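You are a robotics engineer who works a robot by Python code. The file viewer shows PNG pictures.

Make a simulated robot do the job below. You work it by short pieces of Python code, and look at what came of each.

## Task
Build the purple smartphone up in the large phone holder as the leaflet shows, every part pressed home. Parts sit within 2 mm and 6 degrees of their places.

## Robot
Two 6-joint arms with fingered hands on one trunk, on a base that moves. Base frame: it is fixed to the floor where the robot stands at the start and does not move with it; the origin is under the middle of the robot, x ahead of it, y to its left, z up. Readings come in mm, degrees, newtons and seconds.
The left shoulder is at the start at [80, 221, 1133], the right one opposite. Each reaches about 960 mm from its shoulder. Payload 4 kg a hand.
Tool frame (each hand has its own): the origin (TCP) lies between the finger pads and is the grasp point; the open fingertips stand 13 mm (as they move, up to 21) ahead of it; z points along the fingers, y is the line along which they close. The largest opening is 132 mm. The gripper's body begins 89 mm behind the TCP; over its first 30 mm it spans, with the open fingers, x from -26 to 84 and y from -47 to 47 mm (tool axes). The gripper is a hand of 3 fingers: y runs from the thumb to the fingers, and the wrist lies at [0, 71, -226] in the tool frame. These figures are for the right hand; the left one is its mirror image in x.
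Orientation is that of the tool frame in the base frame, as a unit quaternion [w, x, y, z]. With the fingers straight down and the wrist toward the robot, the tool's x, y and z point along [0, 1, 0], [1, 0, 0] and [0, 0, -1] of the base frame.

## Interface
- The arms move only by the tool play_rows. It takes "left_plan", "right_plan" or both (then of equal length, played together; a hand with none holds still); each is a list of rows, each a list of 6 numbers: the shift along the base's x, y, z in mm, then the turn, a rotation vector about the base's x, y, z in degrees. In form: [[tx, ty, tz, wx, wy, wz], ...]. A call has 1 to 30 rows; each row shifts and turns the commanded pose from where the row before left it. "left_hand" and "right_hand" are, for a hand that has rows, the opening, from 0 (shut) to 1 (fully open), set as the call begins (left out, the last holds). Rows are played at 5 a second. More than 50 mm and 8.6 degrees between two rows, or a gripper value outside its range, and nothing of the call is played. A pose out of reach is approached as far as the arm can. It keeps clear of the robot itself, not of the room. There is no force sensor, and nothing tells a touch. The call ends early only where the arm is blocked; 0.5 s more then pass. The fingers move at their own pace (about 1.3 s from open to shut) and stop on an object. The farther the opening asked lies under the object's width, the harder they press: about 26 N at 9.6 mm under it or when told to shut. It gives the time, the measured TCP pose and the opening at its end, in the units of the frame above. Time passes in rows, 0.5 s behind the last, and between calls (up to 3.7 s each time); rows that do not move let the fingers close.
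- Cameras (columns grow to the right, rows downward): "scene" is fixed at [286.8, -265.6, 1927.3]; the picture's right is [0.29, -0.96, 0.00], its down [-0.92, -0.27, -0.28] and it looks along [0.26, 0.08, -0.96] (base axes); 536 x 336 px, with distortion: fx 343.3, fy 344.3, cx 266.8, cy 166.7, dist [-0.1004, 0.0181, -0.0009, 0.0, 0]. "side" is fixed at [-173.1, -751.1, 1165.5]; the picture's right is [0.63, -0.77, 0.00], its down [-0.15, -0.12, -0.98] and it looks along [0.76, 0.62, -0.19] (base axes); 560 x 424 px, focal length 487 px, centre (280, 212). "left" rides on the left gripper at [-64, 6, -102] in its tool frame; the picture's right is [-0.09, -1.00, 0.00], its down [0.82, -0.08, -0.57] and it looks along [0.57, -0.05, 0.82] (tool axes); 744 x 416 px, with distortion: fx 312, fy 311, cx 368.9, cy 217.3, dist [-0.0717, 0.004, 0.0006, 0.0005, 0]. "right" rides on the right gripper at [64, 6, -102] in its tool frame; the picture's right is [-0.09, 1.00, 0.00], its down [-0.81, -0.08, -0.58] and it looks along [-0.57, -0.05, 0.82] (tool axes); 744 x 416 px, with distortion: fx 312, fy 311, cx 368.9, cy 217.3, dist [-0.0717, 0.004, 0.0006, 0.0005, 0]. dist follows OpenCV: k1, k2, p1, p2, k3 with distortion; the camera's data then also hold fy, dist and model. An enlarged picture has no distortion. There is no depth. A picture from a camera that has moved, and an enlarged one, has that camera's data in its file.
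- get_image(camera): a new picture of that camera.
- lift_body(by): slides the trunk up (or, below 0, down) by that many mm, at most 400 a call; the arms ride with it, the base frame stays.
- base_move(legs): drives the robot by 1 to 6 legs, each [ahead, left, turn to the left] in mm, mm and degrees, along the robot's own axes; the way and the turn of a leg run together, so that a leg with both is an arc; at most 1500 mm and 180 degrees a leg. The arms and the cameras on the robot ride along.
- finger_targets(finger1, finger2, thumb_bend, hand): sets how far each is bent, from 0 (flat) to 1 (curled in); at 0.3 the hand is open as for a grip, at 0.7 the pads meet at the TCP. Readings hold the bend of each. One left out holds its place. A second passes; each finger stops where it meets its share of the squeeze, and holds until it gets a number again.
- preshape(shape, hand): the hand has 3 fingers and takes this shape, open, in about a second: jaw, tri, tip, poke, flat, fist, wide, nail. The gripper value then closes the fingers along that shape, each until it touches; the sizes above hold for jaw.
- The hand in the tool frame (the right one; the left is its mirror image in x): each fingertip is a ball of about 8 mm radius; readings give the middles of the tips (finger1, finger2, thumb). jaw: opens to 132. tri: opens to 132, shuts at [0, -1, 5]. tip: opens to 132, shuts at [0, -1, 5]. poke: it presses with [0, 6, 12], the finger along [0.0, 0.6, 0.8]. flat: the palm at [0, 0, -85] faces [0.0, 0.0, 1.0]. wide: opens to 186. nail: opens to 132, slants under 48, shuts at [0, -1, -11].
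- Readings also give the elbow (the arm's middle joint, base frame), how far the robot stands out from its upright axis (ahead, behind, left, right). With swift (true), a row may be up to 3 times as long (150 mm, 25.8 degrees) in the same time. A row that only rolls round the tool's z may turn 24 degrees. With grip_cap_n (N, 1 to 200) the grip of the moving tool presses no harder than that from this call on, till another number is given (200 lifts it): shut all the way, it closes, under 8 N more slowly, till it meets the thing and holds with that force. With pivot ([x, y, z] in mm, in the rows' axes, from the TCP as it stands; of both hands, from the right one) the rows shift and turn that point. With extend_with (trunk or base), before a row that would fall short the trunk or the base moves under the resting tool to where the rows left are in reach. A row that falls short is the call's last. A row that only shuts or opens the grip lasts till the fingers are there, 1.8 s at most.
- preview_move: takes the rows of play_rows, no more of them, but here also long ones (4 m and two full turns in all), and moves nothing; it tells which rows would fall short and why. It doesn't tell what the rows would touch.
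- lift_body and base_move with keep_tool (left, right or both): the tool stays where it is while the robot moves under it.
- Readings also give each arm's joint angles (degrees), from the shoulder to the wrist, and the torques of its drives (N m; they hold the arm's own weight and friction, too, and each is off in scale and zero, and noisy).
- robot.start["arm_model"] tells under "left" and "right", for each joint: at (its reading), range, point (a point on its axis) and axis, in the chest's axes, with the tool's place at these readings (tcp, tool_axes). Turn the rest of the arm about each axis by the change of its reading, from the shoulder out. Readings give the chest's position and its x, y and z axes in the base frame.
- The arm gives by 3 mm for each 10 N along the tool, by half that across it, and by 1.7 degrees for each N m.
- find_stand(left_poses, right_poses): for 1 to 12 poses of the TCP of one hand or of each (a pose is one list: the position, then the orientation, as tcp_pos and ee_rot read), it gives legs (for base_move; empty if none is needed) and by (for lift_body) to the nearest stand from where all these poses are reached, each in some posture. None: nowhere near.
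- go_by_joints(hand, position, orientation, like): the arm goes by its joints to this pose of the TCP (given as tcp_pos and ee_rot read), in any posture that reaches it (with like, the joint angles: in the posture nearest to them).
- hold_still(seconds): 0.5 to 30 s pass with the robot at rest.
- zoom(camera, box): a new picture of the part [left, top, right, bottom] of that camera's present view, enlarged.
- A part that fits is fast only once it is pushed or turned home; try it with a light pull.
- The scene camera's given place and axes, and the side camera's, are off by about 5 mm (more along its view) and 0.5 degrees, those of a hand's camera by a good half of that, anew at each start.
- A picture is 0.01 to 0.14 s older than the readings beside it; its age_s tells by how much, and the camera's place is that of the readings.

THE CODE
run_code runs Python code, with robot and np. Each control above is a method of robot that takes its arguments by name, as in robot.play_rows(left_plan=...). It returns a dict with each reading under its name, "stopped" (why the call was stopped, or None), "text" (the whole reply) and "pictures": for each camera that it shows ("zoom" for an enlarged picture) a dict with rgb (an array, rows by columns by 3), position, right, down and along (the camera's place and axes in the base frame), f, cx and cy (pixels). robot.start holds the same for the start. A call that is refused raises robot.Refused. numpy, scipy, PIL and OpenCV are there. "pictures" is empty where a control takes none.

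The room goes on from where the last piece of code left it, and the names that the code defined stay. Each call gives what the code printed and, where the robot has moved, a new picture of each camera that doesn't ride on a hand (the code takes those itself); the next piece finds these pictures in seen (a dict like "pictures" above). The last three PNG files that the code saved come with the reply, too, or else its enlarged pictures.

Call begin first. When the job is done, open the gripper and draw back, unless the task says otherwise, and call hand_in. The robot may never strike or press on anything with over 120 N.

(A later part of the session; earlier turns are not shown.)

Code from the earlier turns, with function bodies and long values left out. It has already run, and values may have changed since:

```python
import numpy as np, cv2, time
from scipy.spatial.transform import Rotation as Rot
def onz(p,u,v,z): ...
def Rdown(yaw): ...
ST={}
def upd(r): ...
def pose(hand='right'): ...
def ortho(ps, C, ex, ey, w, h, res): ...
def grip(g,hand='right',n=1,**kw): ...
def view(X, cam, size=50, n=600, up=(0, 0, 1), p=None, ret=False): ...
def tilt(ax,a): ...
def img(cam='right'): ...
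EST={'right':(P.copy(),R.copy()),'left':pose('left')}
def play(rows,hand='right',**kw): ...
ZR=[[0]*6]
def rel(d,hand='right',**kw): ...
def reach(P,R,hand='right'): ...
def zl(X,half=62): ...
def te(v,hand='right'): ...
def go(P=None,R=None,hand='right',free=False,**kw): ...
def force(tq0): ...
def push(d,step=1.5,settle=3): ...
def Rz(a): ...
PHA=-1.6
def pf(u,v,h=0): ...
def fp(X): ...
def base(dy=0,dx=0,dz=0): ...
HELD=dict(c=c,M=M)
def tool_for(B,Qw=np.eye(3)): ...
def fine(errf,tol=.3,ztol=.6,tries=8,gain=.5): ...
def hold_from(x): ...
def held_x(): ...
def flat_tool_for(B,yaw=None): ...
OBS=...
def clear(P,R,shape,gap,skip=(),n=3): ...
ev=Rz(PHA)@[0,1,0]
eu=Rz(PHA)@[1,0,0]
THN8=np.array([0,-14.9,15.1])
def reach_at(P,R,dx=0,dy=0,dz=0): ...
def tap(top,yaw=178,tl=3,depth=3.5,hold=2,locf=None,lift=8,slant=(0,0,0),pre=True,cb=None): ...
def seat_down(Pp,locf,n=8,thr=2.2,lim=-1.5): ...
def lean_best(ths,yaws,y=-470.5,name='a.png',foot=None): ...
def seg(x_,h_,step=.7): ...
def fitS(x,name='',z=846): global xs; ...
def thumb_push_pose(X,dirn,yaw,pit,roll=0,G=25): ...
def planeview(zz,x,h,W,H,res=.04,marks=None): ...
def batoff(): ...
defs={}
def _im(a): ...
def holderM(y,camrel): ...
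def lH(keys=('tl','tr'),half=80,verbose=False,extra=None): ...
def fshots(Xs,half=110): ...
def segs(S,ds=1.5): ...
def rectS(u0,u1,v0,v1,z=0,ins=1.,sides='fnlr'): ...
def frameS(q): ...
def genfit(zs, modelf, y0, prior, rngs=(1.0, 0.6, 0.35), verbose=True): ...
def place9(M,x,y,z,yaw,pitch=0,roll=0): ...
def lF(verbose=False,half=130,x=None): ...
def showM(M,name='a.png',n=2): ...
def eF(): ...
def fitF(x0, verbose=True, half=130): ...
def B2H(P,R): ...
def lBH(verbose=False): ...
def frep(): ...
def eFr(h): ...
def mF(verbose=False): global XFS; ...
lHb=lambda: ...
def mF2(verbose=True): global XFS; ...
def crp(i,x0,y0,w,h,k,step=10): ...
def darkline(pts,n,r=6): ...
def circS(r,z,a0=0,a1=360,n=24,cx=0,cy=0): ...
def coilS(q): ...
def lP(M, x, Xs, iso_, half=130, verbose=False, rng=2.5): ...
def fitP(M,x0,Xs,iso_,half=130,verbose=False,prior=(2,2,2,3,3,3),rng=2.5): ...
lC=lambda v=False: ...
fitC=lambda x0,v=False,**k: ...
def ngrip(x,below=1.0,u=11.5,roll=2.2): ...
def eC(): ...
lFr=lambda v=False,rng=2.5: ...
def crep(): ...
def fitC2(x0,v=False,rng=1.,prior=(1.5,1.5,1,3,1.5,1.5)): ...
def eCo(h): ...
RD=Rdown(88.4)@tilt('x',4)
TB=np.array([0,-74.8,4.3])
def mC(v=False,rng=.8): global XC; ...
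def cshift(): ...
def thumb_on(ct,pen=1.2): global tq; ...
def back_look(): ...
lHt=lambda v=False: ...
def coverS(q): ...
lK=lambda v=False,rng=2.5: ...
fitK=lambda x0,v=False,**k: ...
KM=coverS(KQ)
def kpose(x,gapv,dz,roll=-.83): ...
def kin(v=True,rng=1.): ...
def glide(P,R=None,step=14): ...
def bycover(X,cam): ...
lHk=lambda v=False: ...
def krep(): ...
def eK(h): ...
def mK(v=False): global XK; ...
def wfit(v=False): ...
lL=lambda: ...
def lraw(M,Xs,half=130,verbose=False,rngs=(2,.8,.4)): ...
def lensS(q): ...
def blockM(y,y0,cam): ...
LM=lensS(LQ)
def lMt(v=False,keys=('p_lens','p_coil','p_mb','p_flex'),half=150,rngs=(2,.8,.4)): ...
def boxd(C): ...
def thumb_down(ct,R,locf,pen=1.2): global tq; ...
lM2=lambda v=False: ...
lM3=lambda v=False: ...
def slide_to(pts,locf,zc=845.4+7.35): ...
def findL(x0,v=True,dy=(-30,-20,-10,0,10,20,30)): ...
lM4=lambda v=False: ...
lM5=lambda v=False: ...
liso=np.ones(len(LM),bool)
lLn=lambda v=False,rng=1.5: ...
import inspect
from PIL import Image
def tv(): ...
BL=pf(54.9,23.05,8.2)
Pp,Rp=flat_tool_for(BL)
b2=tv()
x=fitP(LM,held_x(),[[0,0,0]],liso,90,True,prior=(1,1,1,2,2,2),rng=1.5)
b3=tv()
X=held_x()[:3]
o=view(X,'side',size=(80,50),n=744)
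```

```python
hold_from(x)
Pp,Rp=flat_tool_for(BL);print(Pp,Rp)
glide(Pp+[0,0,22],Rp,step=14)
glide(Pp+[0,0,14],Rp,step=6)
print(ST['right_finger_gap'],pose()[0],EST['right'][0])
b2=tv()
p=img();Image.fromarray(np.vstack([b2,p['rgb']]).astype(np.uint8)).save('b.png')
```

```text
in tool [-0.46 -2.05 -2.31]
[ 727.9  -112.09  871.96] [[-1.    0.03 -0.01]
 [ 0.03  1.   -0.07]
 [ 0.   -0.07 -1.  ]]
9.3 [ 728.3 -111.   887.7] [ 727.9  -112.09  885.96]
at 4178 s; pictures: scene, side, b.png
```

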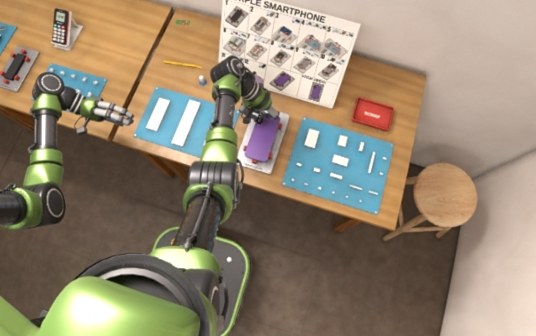

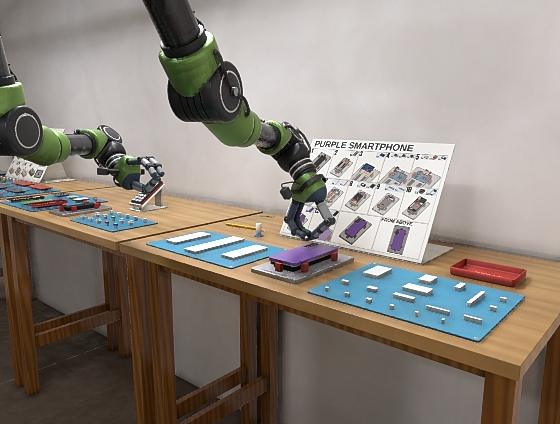

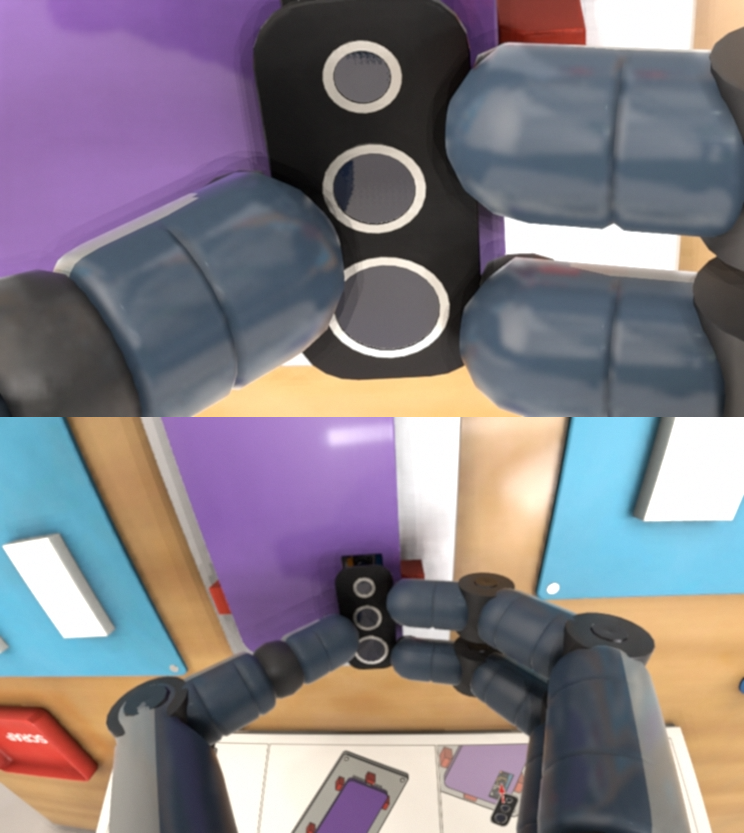

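```python
print(EST['right'][0])
r_=lH(('tl','tr'),70,True);print(EST['right'][0])
r_=lH(('tl','tr'),70,True);print(EST['right'][0])
x=fitP(LM,held_x(),[[0,0,0]],liso,90,True,prior=(1,1,1,2,2,2),rng=1.5);print(held_x(),fp(x[:3]))
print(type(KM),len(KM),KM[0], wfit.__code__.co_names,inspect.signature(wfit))
lH(('tl','tr'),70)
z=zl(pf(45,15,7.1),half=150)
o=ortho(z,pf(50,10,7.1),-ev,-eu,110,90,110/880)
Image.fromarray(o.astype(np.uint8)).save('b.png')
```

```text
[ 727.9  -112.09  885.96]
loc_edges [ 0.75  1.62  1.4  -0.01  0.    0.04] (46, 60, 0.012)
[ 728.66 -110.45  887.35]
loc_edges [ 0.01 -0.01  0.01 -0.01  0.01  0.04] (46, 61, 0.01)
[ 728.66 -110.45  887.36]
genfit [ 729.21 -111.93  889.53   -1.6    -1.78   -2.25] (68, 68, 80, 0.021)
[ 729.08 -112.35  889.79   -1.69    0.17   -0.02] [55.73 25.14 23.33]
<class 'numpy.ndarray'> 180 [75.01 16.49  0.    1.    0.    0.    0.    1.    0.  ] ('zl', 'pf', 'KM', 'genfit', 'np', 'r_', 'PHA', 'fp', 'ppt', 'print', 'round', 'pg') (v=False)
at 4178 s; pictures: b.png
```

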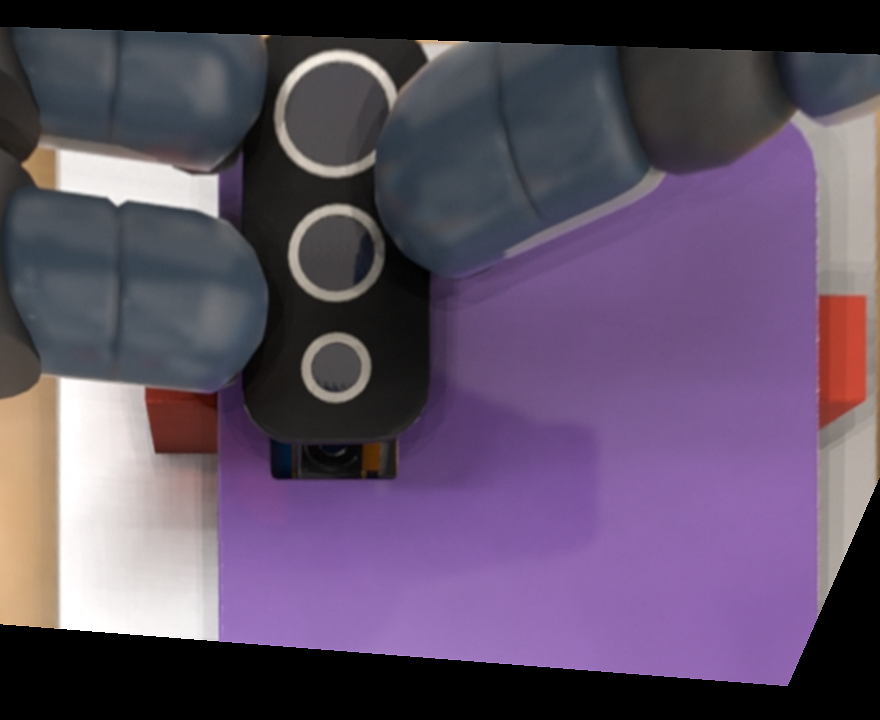

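```python
hold_from(x)
locL=lambda:lH(('tl','tr'),70)
Qw=Rz(PHA)@Rot.from_rotvec([-2.0,-0.7,0],degrees=True).as_matrix()
Pp,Rp=tool_for(BL,Qw);print(Pp,Rp)
go(Pp+[0,0,5],Rp,step=3);locL()
fine(lambda:(locL(),Pp+[0,0,4]-EST['right'][0])[1],tol=.25,ztol=.6,tries=6,gain=.6)
x=fitP(LM,held_x(),[[0,0,0]],liso,90,True,prior=(1,1,1,2,2,2),rng=1.5);print(held_x(),fp(x[:3]),ST['right_finger_gap'])
locL()
z=zl(pf(45,15,7.1),half=150)
o=ortho(z,pf(50,10,7.1),-ev,-eu,110,90,110/880)
o2=view(BL,'side',size=(80,40),n=880)
Image.fromarray(np.vstack([o,o2]).astype(np.uint8)).save('b.png')
```

```text
in tool [-0.58 -1.61 -2.08]
[ 727.73 -112.5   872.24] [[-1.    0.03 -0.03]
 [ 0.03  1.   -0.06]
 [ 0.03 -0.06 -1.  ]]
  e [ 0.25  0.08 -0.79];  e [-0.06  0.4  -0.36];  e [-0.33 -0.04  0.72];  e [-0.39 -0.02  0.68];  e [ 0.19 -0.1  -0.61];  e [ 0.35 -0.08 -0.57];
genfit [ 728.07 -113.87  879.02   -1.48    0.16   -1.08] (73, 73, 85, 0.016)
[ 727.97 -113.91  878.97   -1.56   -0.76   -2.  ] [54.65 23.17 12.82] 10.0
at 4184 s; pictures: scene, side, b.png
```

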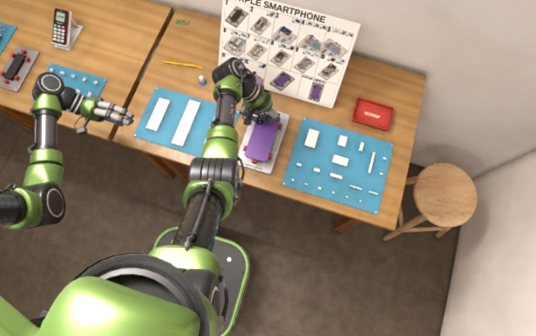

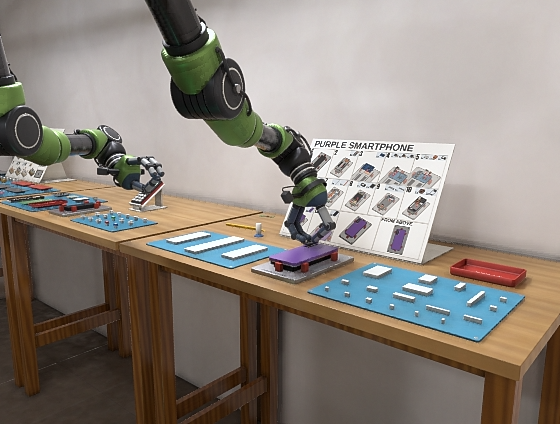

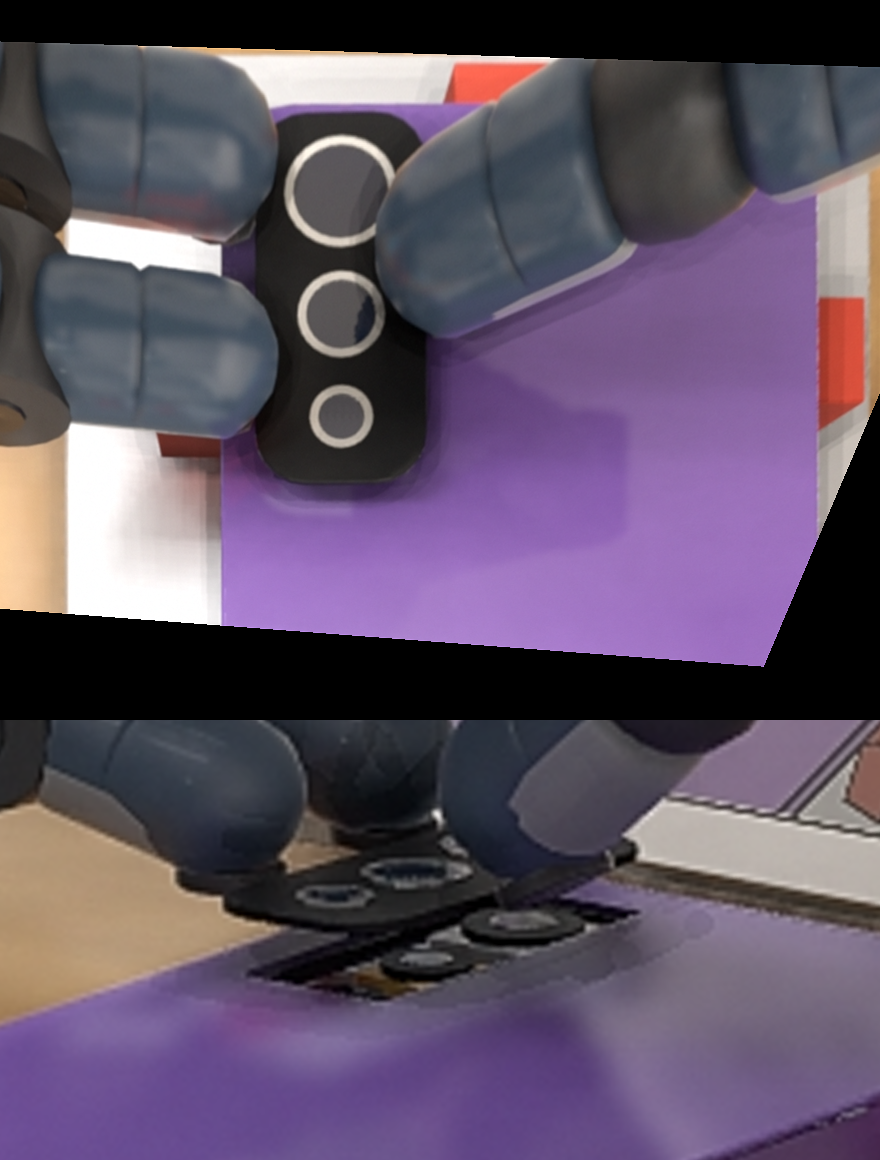

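```python
hold_from(x)
Pp=BL-EST['right'][1]@HELD['c']
push([0,0,-1.2],step=.6)
seat_down(Pp,locL,n=10,thr=2.2,lim=-0.8)
x=fitP(LM,held_x(),[[0,0,0]],liso,90,True,prior=(1,1,1,2,2,2),rng=1.5);print(held_x(),fp(x[:3]),ST['right_finger_gap'])
locL()
z=zl(pf(45,15,7.1),half=150)
o=ortho(z,pf(50,10,7.1),-ev,-eu,110,90,110/880)
o2=view(BL,'side',size=(80,40),n=880)
Image.fromarray(np.vstack([o,o2]).astype(np.uint8)).save('b.png')
```

```text
in tool [-0.68 -1.57 -2.13]
[(1.99, 0.2), (0.91, -1.2), (1.25, -0.3), (0.01, 0.1), (-0.86, -0.1)] [ 0.03  0.38 -0.86]
genfit [ 728.22 -113.6   873.78   -1.52    0.1    -1.17] (73, 73, 85, 0.018)
[ 728.35 -113.61  873.54   -1.48    0.13   -1.18] [54.79 23.44  7.58] 10.0
at 4191 s; pictures: scene, side, b.png
```

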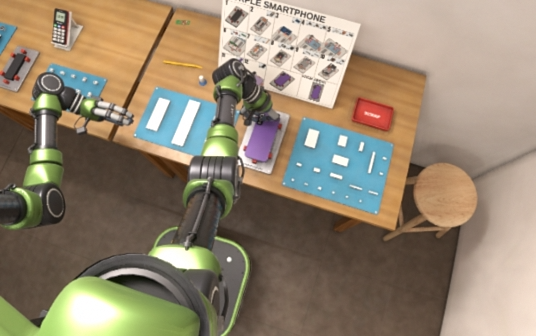

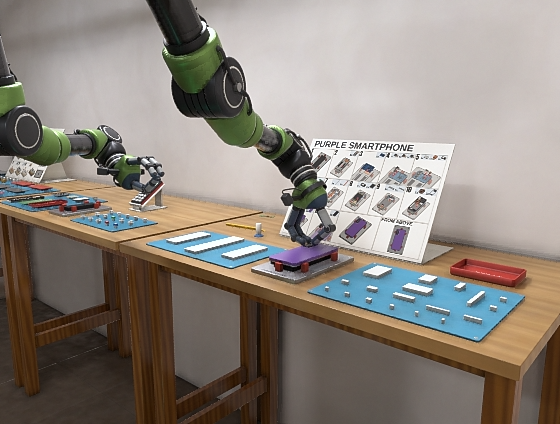

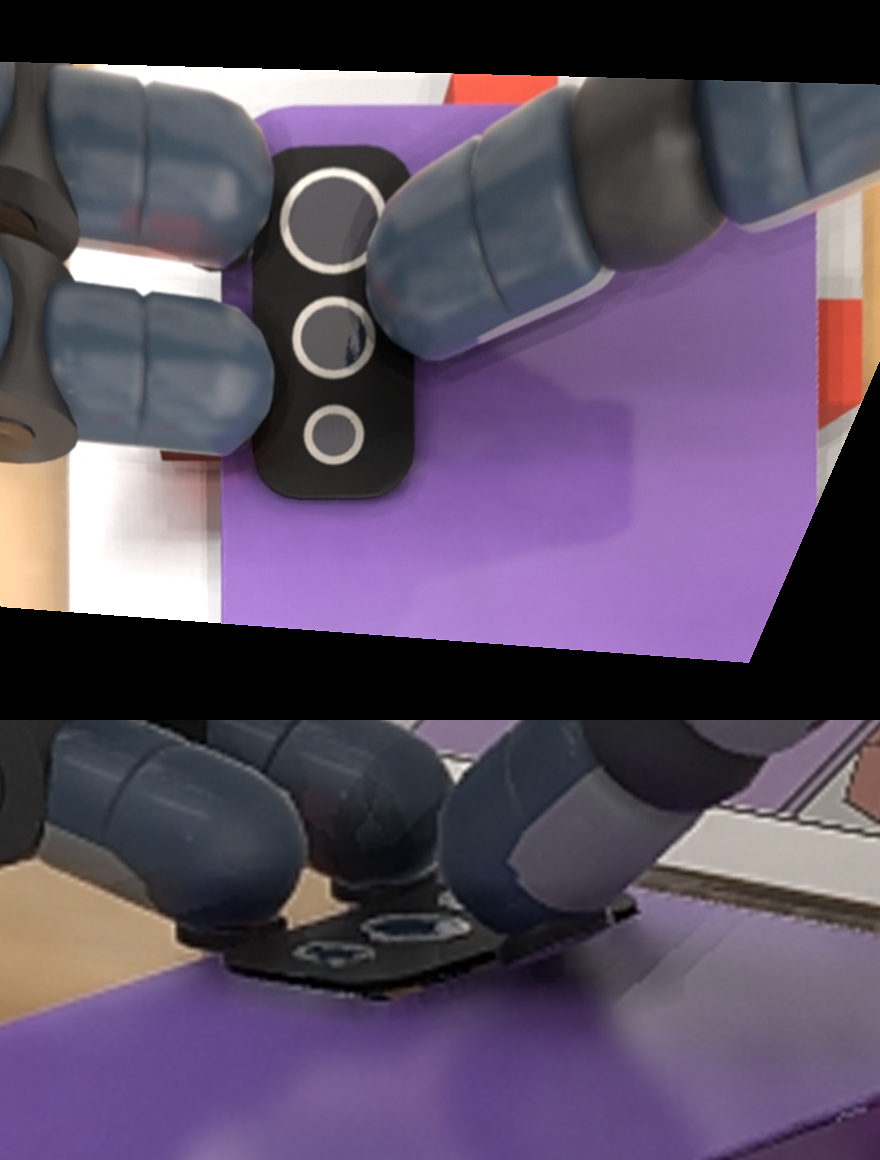

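```python
tq=ST['right_joint torques']
for k in range(5):
    e=Pp-EST['right'][0]
    push([0,float(np.clip(e[1]*.5,-.3,.3)),-.5],step=.7);locL();f=force(tq)
    x=fitP(LM,held_x(),[[0,0,0]],liso,90,True,prior=(1,1,1,2,2,2),rng=1.5)
    print((EST['right'][0]-Pp).round(2),round(f,1),fp(x[:3]),ST['right_finger_gap'])
    if f>2: break
locL()
z=zl(pf(45,15,7.1),half=150)
o=ortho(z,pf(50,10,7.1),-ev,-eu,110,90,110/880)
o2=view(BL,'side',size=(80,40),n=880)
Image.fromarray(np.vstack([o,o2]).astype(np.uint8)).save('b.png')
```

```text
genfit [ 728.33 -113.75  873.57   -1.52    0.04   -1.1 ] (73, 73, 85, 0.021)
[ 0.09  0.24 -1.01] 0.3 [54.9  23.3   7.37] 10.0
genfit [ 728.1  -114.3   873.37   -1.52   -0.57   -0.61] (73, 73, 85, 0.021)
[-0.07 -0.33 -1.4 ] 2.2 [54.69 22.74  7.17] 10.2
at 4193 s; pictures: scene, side, b.png
```

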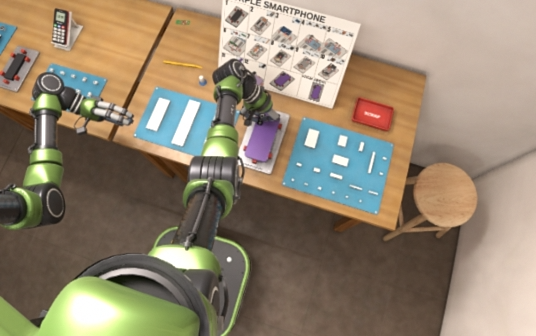

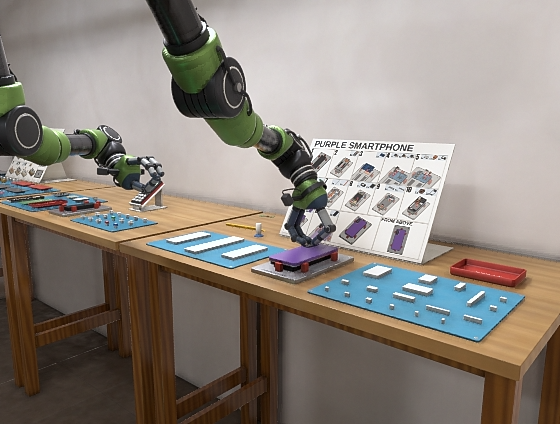

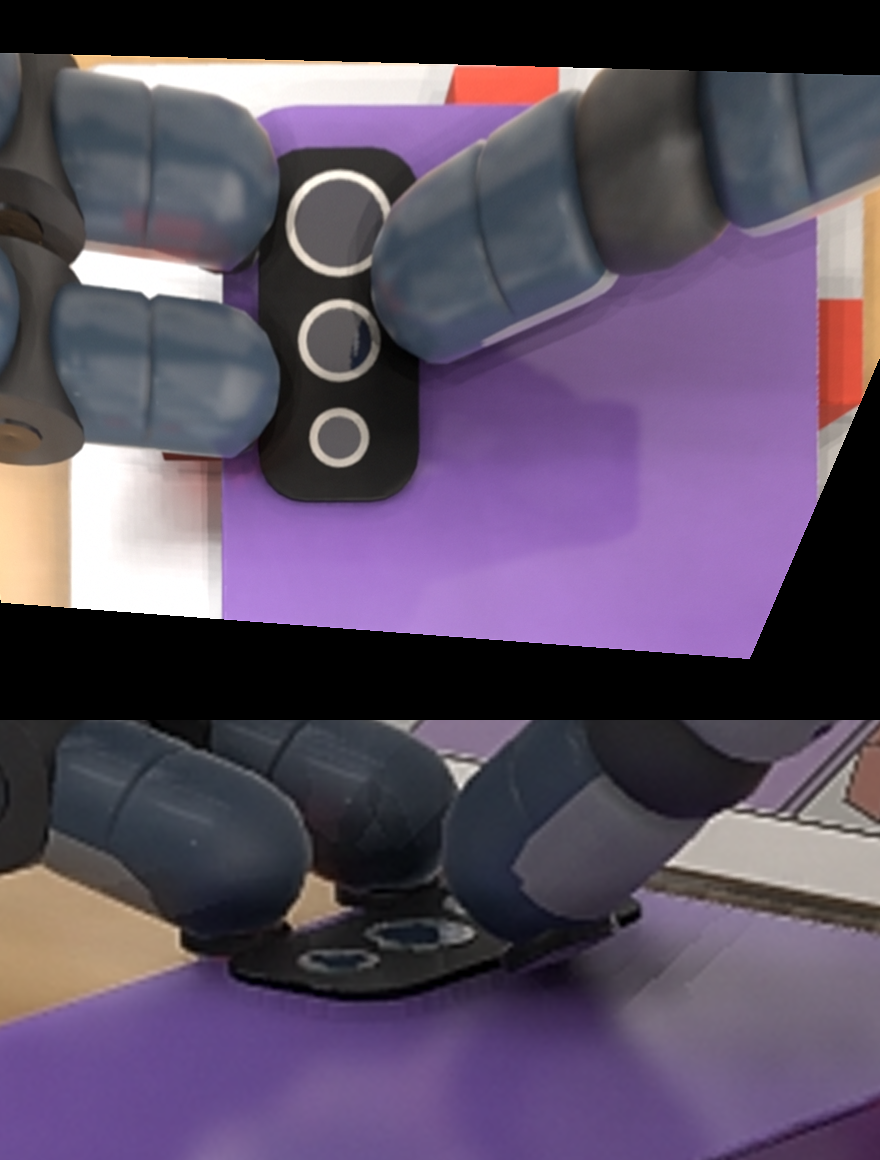

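```python
hold_from(x)
P1=EST['right'][0].copy();Pt=P1+eu*.7+ev*.3
push([0,0,.6],step=.6)
push(list(eu*.7+ev*.3),step=.4);locL();print((EST['right'][0]-Pt).round(2),force(tq))
push([0,0,-.6],step=.6);locL();print((EST['right'][0]-Pt).round(2),force(tq))
x=fitP(LM,held_x(),[[0,0,0]],liso,90,True,prior=(1,1,1,2,2,2),rng=1.5);print(fp(x[:3]),ST['right_finger_gap'])
locL()
z=zl(pf(45,15,7.1),half=150)
o=ortho(z,pf(50,10,7.1),-ev,-eu,110,90,110/880)
o2=view(BL,'side',size=(80,40),n=880)
Image.fromarray(np.vstack([o,o2]).astype(np.uint8)).save('b.png')
```

```text
in tool [-0.49 -1.53 -2.55]
[ 0.06 -0.57  0.43] -0.25897675628131234
[ 0.26 -0.11  0.18] 0.4444404189638908
genfit [ 729.05 -114.24  873.61   -1.57   -0.51    0.03] (69, 69, 81, 0.025)
[55.64 22.82  7.41] 10.2
at 4196 s; pictures: scene, side, b.png
```

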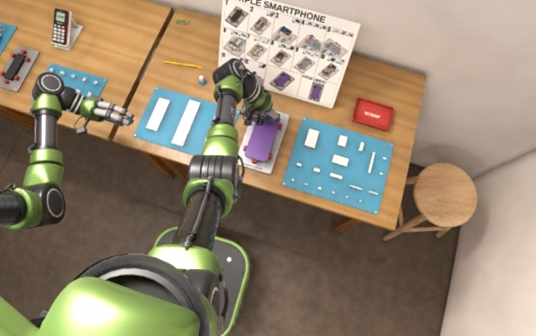

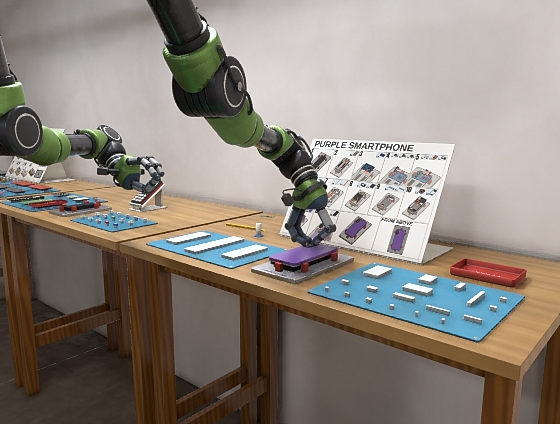

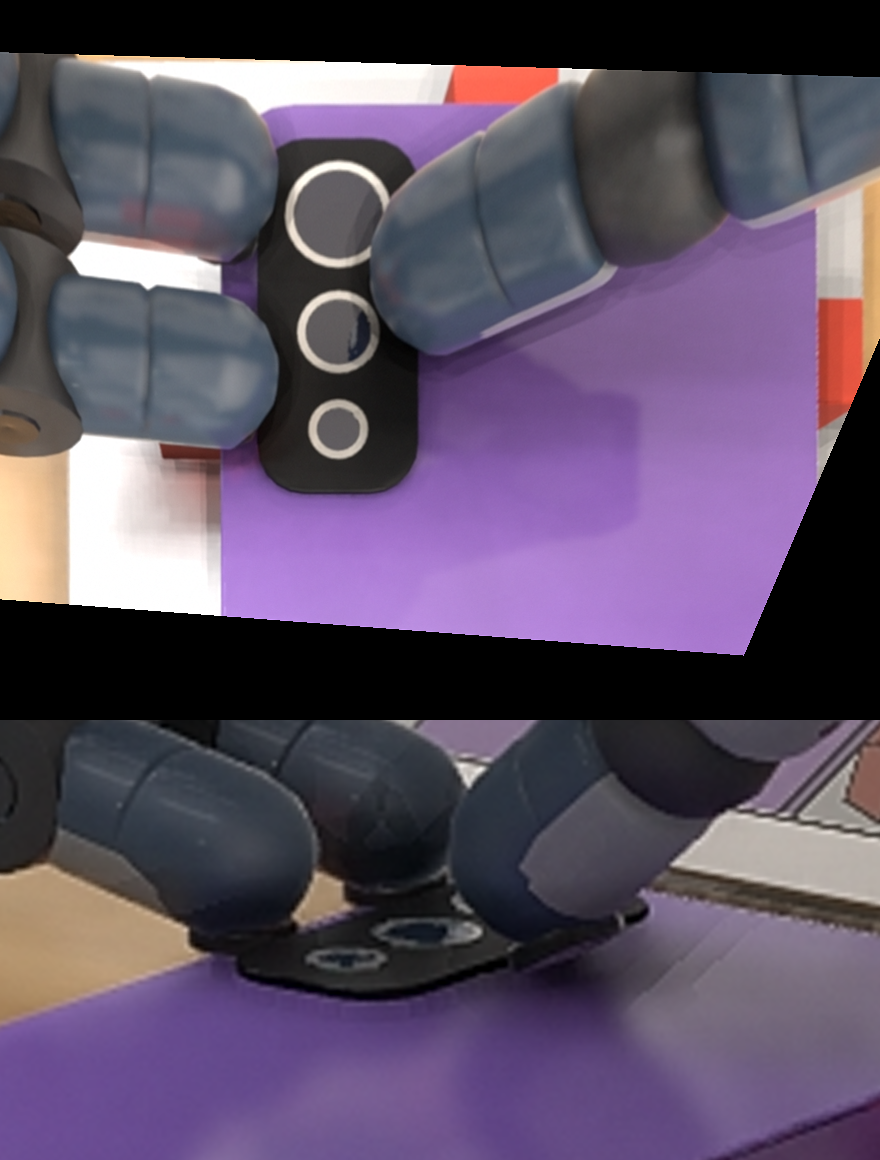

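```python
push([0,.1,-.6],step=.6);locL();print((EST['right'][0]-Pt).round(2),force(tq))
grip(17/132);play(ZR*2);locL();print(ST['right_finger_gap'],(EST['right'][0]-Pt).round(2),force(tq))
z=zl(pf(45,15,7.1),half=150)
o=ortho(z,pf(50,10,7.1),-ev,-eu,110,90,110/880)
o2=view(BL,'side',size=(80,40),n=880)
Image.fromarray(np.vstack([o,o2]).astype(np.uint8)).save('b.png')
x2=fitP(LM,x,[[0,0,0]],liso,90,True,prior=(1,1,1,2,2,2),rng=1.5);print(fp(x2[:3]))
```

```text
[ 0.1  -0.04  0.  ] 3.7586025475548714
16.7 [-0.29  0.13 -0.35] 0.7969300548824397
genfit [ 728.57 -114.39  873.41   -1.71   -0.55    0.17] (90, 90, 102, 0.028)
[55.16 22.66  7.21]
at 4199 s; pictures: scene, side, b.png
```

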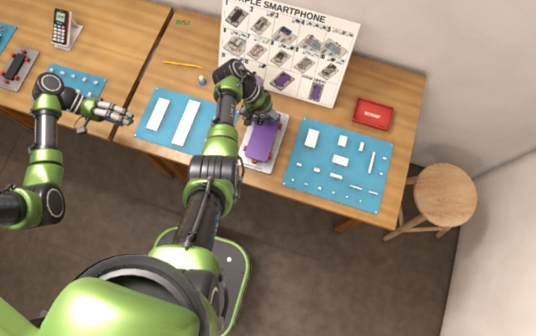

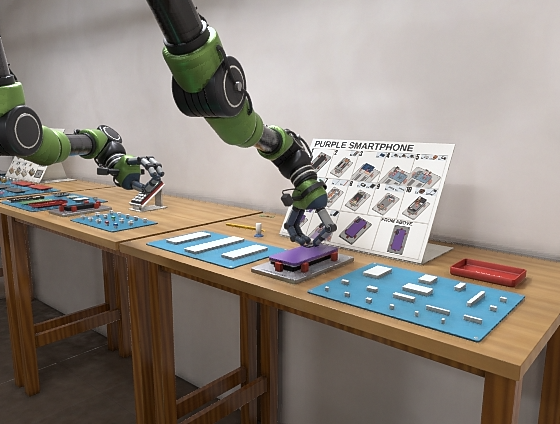

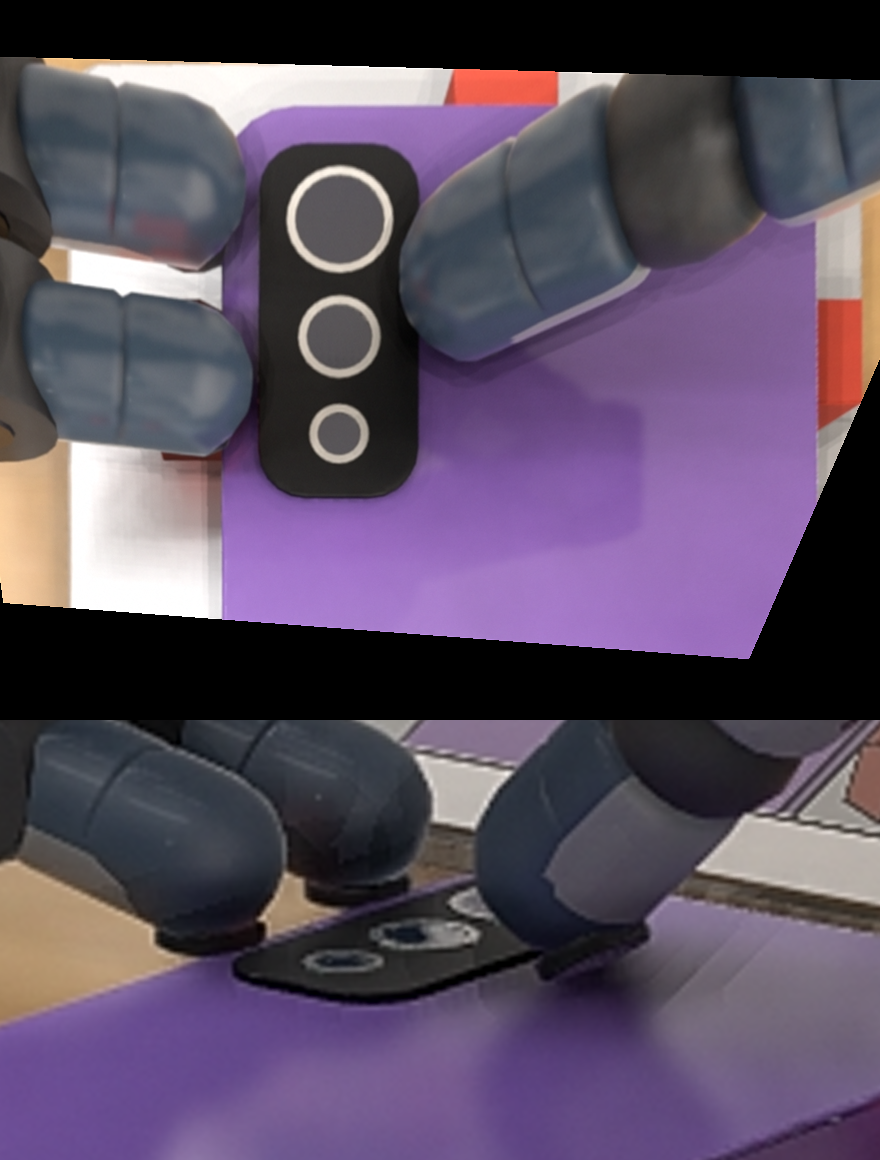

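```python
push([0,0,6],step=1.5,settle=1)
rel([0,0,40],step=10)
upd(robot.preshape(shape='jaw',hand='right'))
grip(.08,grip_cap_n=200,n=2)
Rm=Rdown(88.4)@tilt('x',-3)
top=pf(54.9,23.0,8.0)
print(THN8,reach(top-Rm@THN8,Rm))
go(top-Rm@THN8+[0,0,24],Rm,step=10,right_hand=.08);locL();locL()
print(fp(te(THN8)),ST['right_fingertips'])
z=zl(pf(45,15,7.1),half=150)
o=ortho(z,pf(50,10,7.1),-ev,-eu,110,90,110/880)
o2=view(BL+[0,0,10],'side',size=(100,50),n=880)
Image.fromarray(np.vstack([o,o2]).astype(np.uint8)).save('b.png')
x3=fitP(LM,x2,[[0,0,0]],liso,90,True,prior=(1,1,1,2,2,2),rng=1.5);print(fp(x3[:3]))
```

```text
[  0.  -14.9  15.1] (np.float64(22.272645367587657), array([-13.42,  30.15,   0.  ,  52.  , -35.6 , -92.73, -73.38]))
[54.46 23.62 31.77] [[12.1, 13.3, 4.5], [-11.3, 13.5, 5.1], [0.2, -14.9, 4.6]]
genfit [ 727.94 -113.87  874.52   -1.86    0.12    0.28] (72, 72, 72, 0.016)
[54.51 23.16  8.32]
at 4206 s; pictures: scene, side, b.png
```

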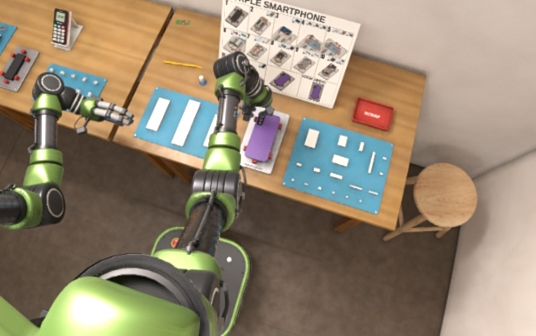

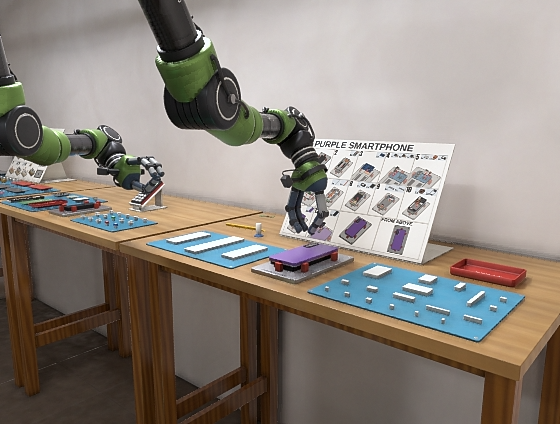

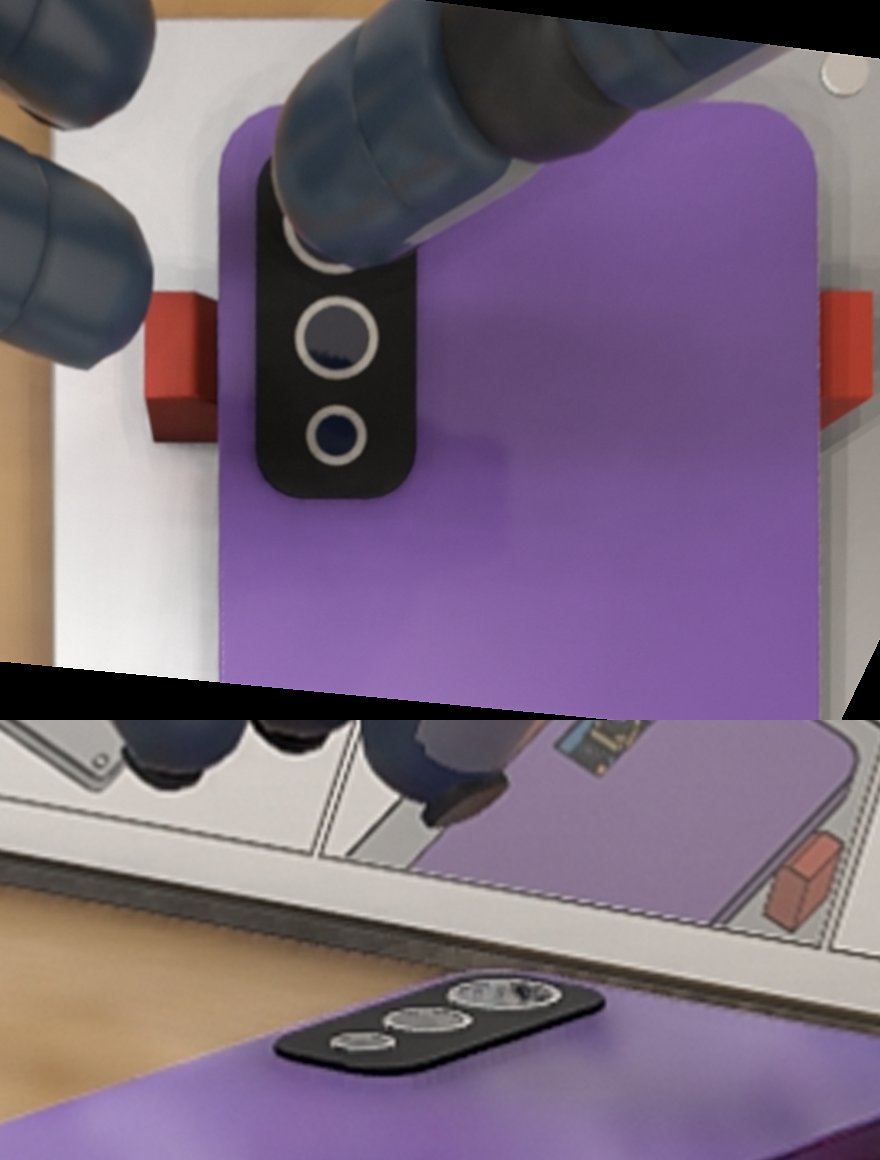

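```python
def sideL(): return view(BL,'side',size=(60,24),n=900)
s0=sideL();P24=EST['right'][0].copy()
go(top-Rm@THN8+[0,0,14],Rm,step=6,right_hand=.08)
f=tap(top,88.4,3,depth=6,hold=4,locf=locL,lift=12)
go(top-Rm@THN8+[0,0,24],Rm,step=8);play(ZR*2);locL();locL()
s1=sideL()
z=zl(pf(45,15,7.1),half=150)
o=ortho(z,pf(50,10,7.1),-ev,-eu,110,90,110/900)
Image.fromarray(np.vstack([o,s0,s1]).astype(np.uint8)).save('b.png')
x4=fitP(LM,x3,[[0,0,0]],liso,90,True,prior=(1,1,1,2,2,2),rng=1.5);print(fp(x4[:3]))
```

```text
tap F 9.2
genfit [ 728.48 -113.8   874.66   -1.78   -0.37    0.5 ] (84, 84, 84, 0.018)
[55.05 23.25  8.46]
at 4217 s; pictures: scene, side, b.png
```

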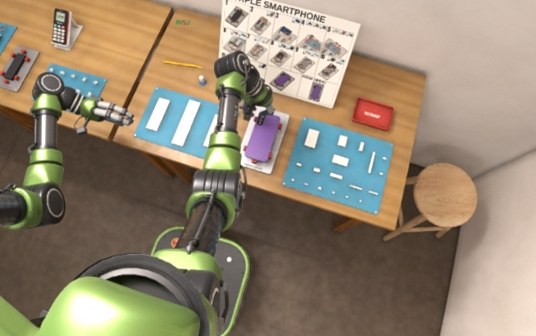

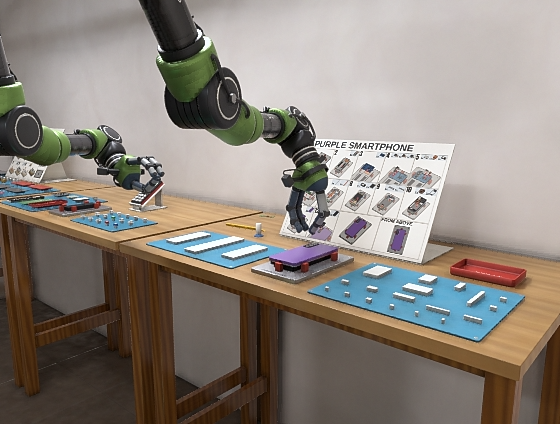

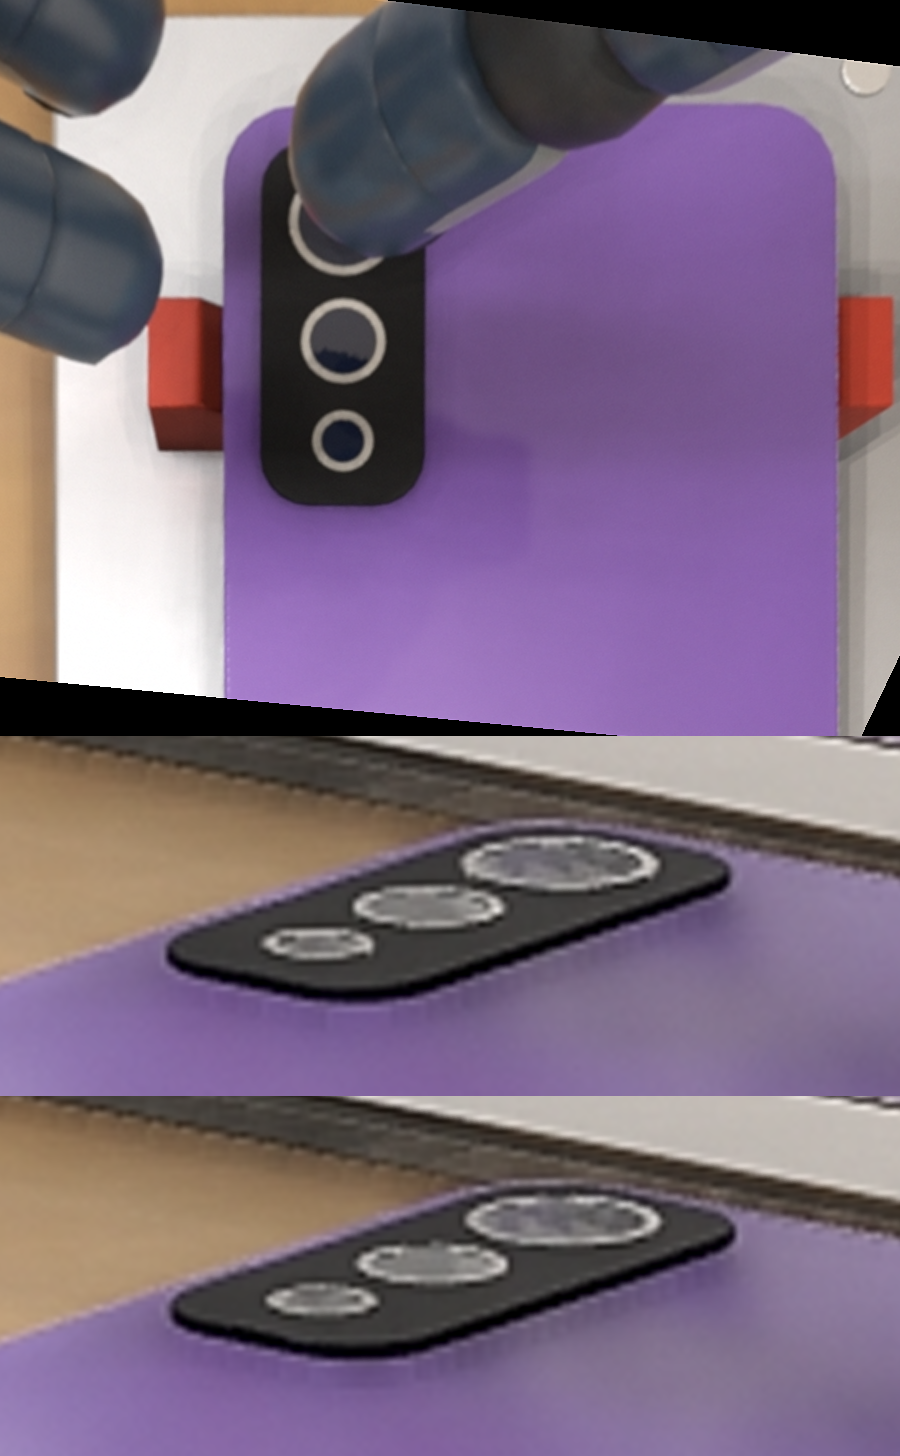

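```python
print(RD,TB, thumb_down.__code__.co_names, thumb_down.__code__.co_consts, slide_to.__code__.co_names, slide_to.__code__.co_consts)
ct=pf(54.9,23.0,8.3+7.3)
RDp=Rdown(88.4)@tilt('x',4)
print(RDp)
Pd=ct-RDp@np.array(TB);print(Pd,reach(Pd,RDp),reach(Pd+[0,0,30],RDp))
print('finger ball',fp(Pd+RDp@np.array([12,74,5])),fp(Pd+RDp@np.array([-12,74,5])))
Image.fromarray(img('right')['rgb']).save('b.png')
```

```text
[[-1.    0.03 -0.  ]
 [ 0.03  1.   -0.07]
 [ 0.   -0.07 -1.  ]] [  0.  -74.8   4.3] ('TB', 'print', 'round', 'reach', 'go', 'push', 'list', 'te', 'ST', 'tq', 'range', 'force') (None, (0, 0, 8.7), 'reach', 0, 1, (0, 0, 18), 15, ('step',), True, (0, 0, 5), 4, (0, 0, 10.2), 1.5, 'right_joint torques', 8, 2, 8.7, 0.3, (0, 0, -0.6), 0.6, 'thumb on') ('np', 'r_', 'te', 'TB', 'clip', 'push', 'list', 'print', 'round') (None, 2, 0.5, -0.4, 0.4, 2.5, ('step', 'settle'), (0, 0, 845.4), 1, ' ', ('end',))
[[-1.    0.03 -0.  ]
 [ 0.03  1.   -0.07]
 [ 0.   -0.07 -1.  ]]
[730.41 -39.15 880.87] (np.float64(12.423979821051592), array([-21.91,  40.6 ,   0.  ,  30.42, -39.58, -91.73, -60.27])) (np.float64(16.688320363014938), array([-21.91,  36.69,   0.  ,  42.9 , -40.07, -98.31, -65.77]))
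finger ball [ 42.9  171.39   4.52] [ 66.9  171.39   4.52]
at 4217 s; pictures: b.png
```

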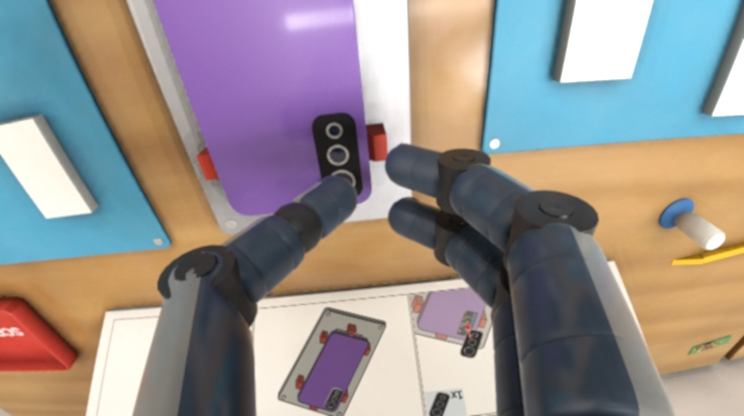

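```python
p=img('right')
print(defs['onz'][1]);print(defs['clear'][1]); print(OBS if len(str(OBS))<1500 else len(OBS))
print(onz(p,(678,212),842),onz(p,(675,262),842))
Image.fromarray(p['rgb']).save('b.png')
```

```text
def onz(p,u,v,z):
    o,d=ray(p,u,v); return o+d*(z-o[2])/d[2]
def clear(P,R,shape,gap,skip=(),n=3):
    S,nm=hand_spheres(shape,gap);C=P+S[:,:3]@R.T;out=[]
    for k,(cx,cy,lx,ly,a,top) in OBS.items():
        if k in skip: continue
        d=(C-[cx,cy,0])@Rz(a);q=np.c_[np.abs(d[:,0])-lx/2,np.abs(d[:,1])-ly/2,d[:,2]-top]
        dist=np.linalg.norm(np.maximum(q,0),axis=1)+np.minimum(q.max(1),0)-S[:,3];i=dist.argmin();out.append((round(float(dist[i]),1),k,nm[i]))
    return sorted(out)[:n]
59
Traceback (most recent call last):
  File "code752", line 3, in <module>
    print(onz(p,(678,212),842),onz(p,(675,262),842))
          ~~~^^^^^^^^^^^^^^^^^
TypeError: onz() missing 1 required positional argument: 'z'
at 4217 s; pictures: none, as the robot has not moved
```

```python
print(onz(p,678,212,842),onz(p,675,262,842))
print(clear(Pd,RDp,'jaw',132,n=5))
Image.fromarray(p['rgb']).save('b.png')
```

```text
Traceback (most recent call last):
  File "code753", line 1, in <module>
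    print(onz(p,678,212,842),onz(p,675,262,842))
          ~~~^^^^^^^^^^^^^^^
  File "code4", line 12, in onz
    o,d=ray(p,u,v); return o+d*(z-o[2])/d[2]
        ~~~^^^^^^^
TypeError: ray() takes 2 positional arguments but 3 were given
at 4217 s; pictures: none, as the robot has not moved
```

```python
def onz2(p,u,v,z):
    d=np.array(p['along'])+np.array(p['right'])*(u-p['cx'])/p['f']*1.08+np.array(p['down'])*(v-p['cy'])/p['f'];o=np.array(p['position']);return o+d*(z-o[2])/d[2]
print(onz2(p,678,212,842),onz2(p,675,262,842))
try: print(clear(Pd,RDp,'jaw',132,n=5))
except Exception as e: print(e)
Image.fromarray(p['rgb']).save('b.png')
```

```text
[818.44 131.46 842.  ] [871.14 154.49 842.  ]
[(-1.2, 'gold', 'thn'), (1.8, 'big', 'thn'), (2.5, 'big_l2', 'thn'), (3.7, 'big_l', 'thn'), (4.1, 'board', 'thn')]
at 4217 s; pictures: b.png
```

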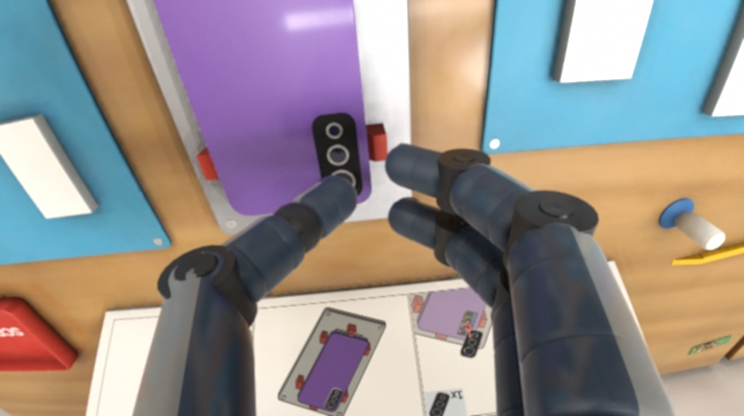

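```python
rel([0,0,12],step=8)
grip(1,n=2)
go(Pd+[0,0,30],RDp,step=14)
locD=lambda:lH(('tl','bl'),80)
lH(('tl','bl'),80,True);lH(('tl','bl'),80,True)
ctp=pf(52,23.0,8.3)
thumb_down(ctp,RDp,locD)
print(fp(te(TB)),force(tq))
sA=sideL()
Image.fromarray(np.vstack([s1,sA]).astype(np.uint8)).save('b.png')
```

```text
loc_edges [-0.68  0.02 -0.04  0.    0.01 -0.  ] (18, 24, 0.014)
loc_edges [ 0.01 -0.    0.02 -0.    0.01  0.  ] (18, 24, 0.023)
reach 15.3
Traceback (most recent call last):
  File "code755", line 7, in <module>
    thumb_down(ctp,RDp,locD)
    ~~~~~~~~~~^^^^^^^^^^^^^^
  File "code724", line 5, in thumb_down
    go(Pd+[0,0,18],R,step=15);locf(True);go(Pd+[0,0,5],R,step=4);locf()
                              ~~~~^^^^^^
TypeError: <lambda>() takes 0 positional arguments but 1 was given
at 4222 s; pictures: scene, side, 12514_zoom.png, 12516_zoom.png, 12517_zoom.png
```

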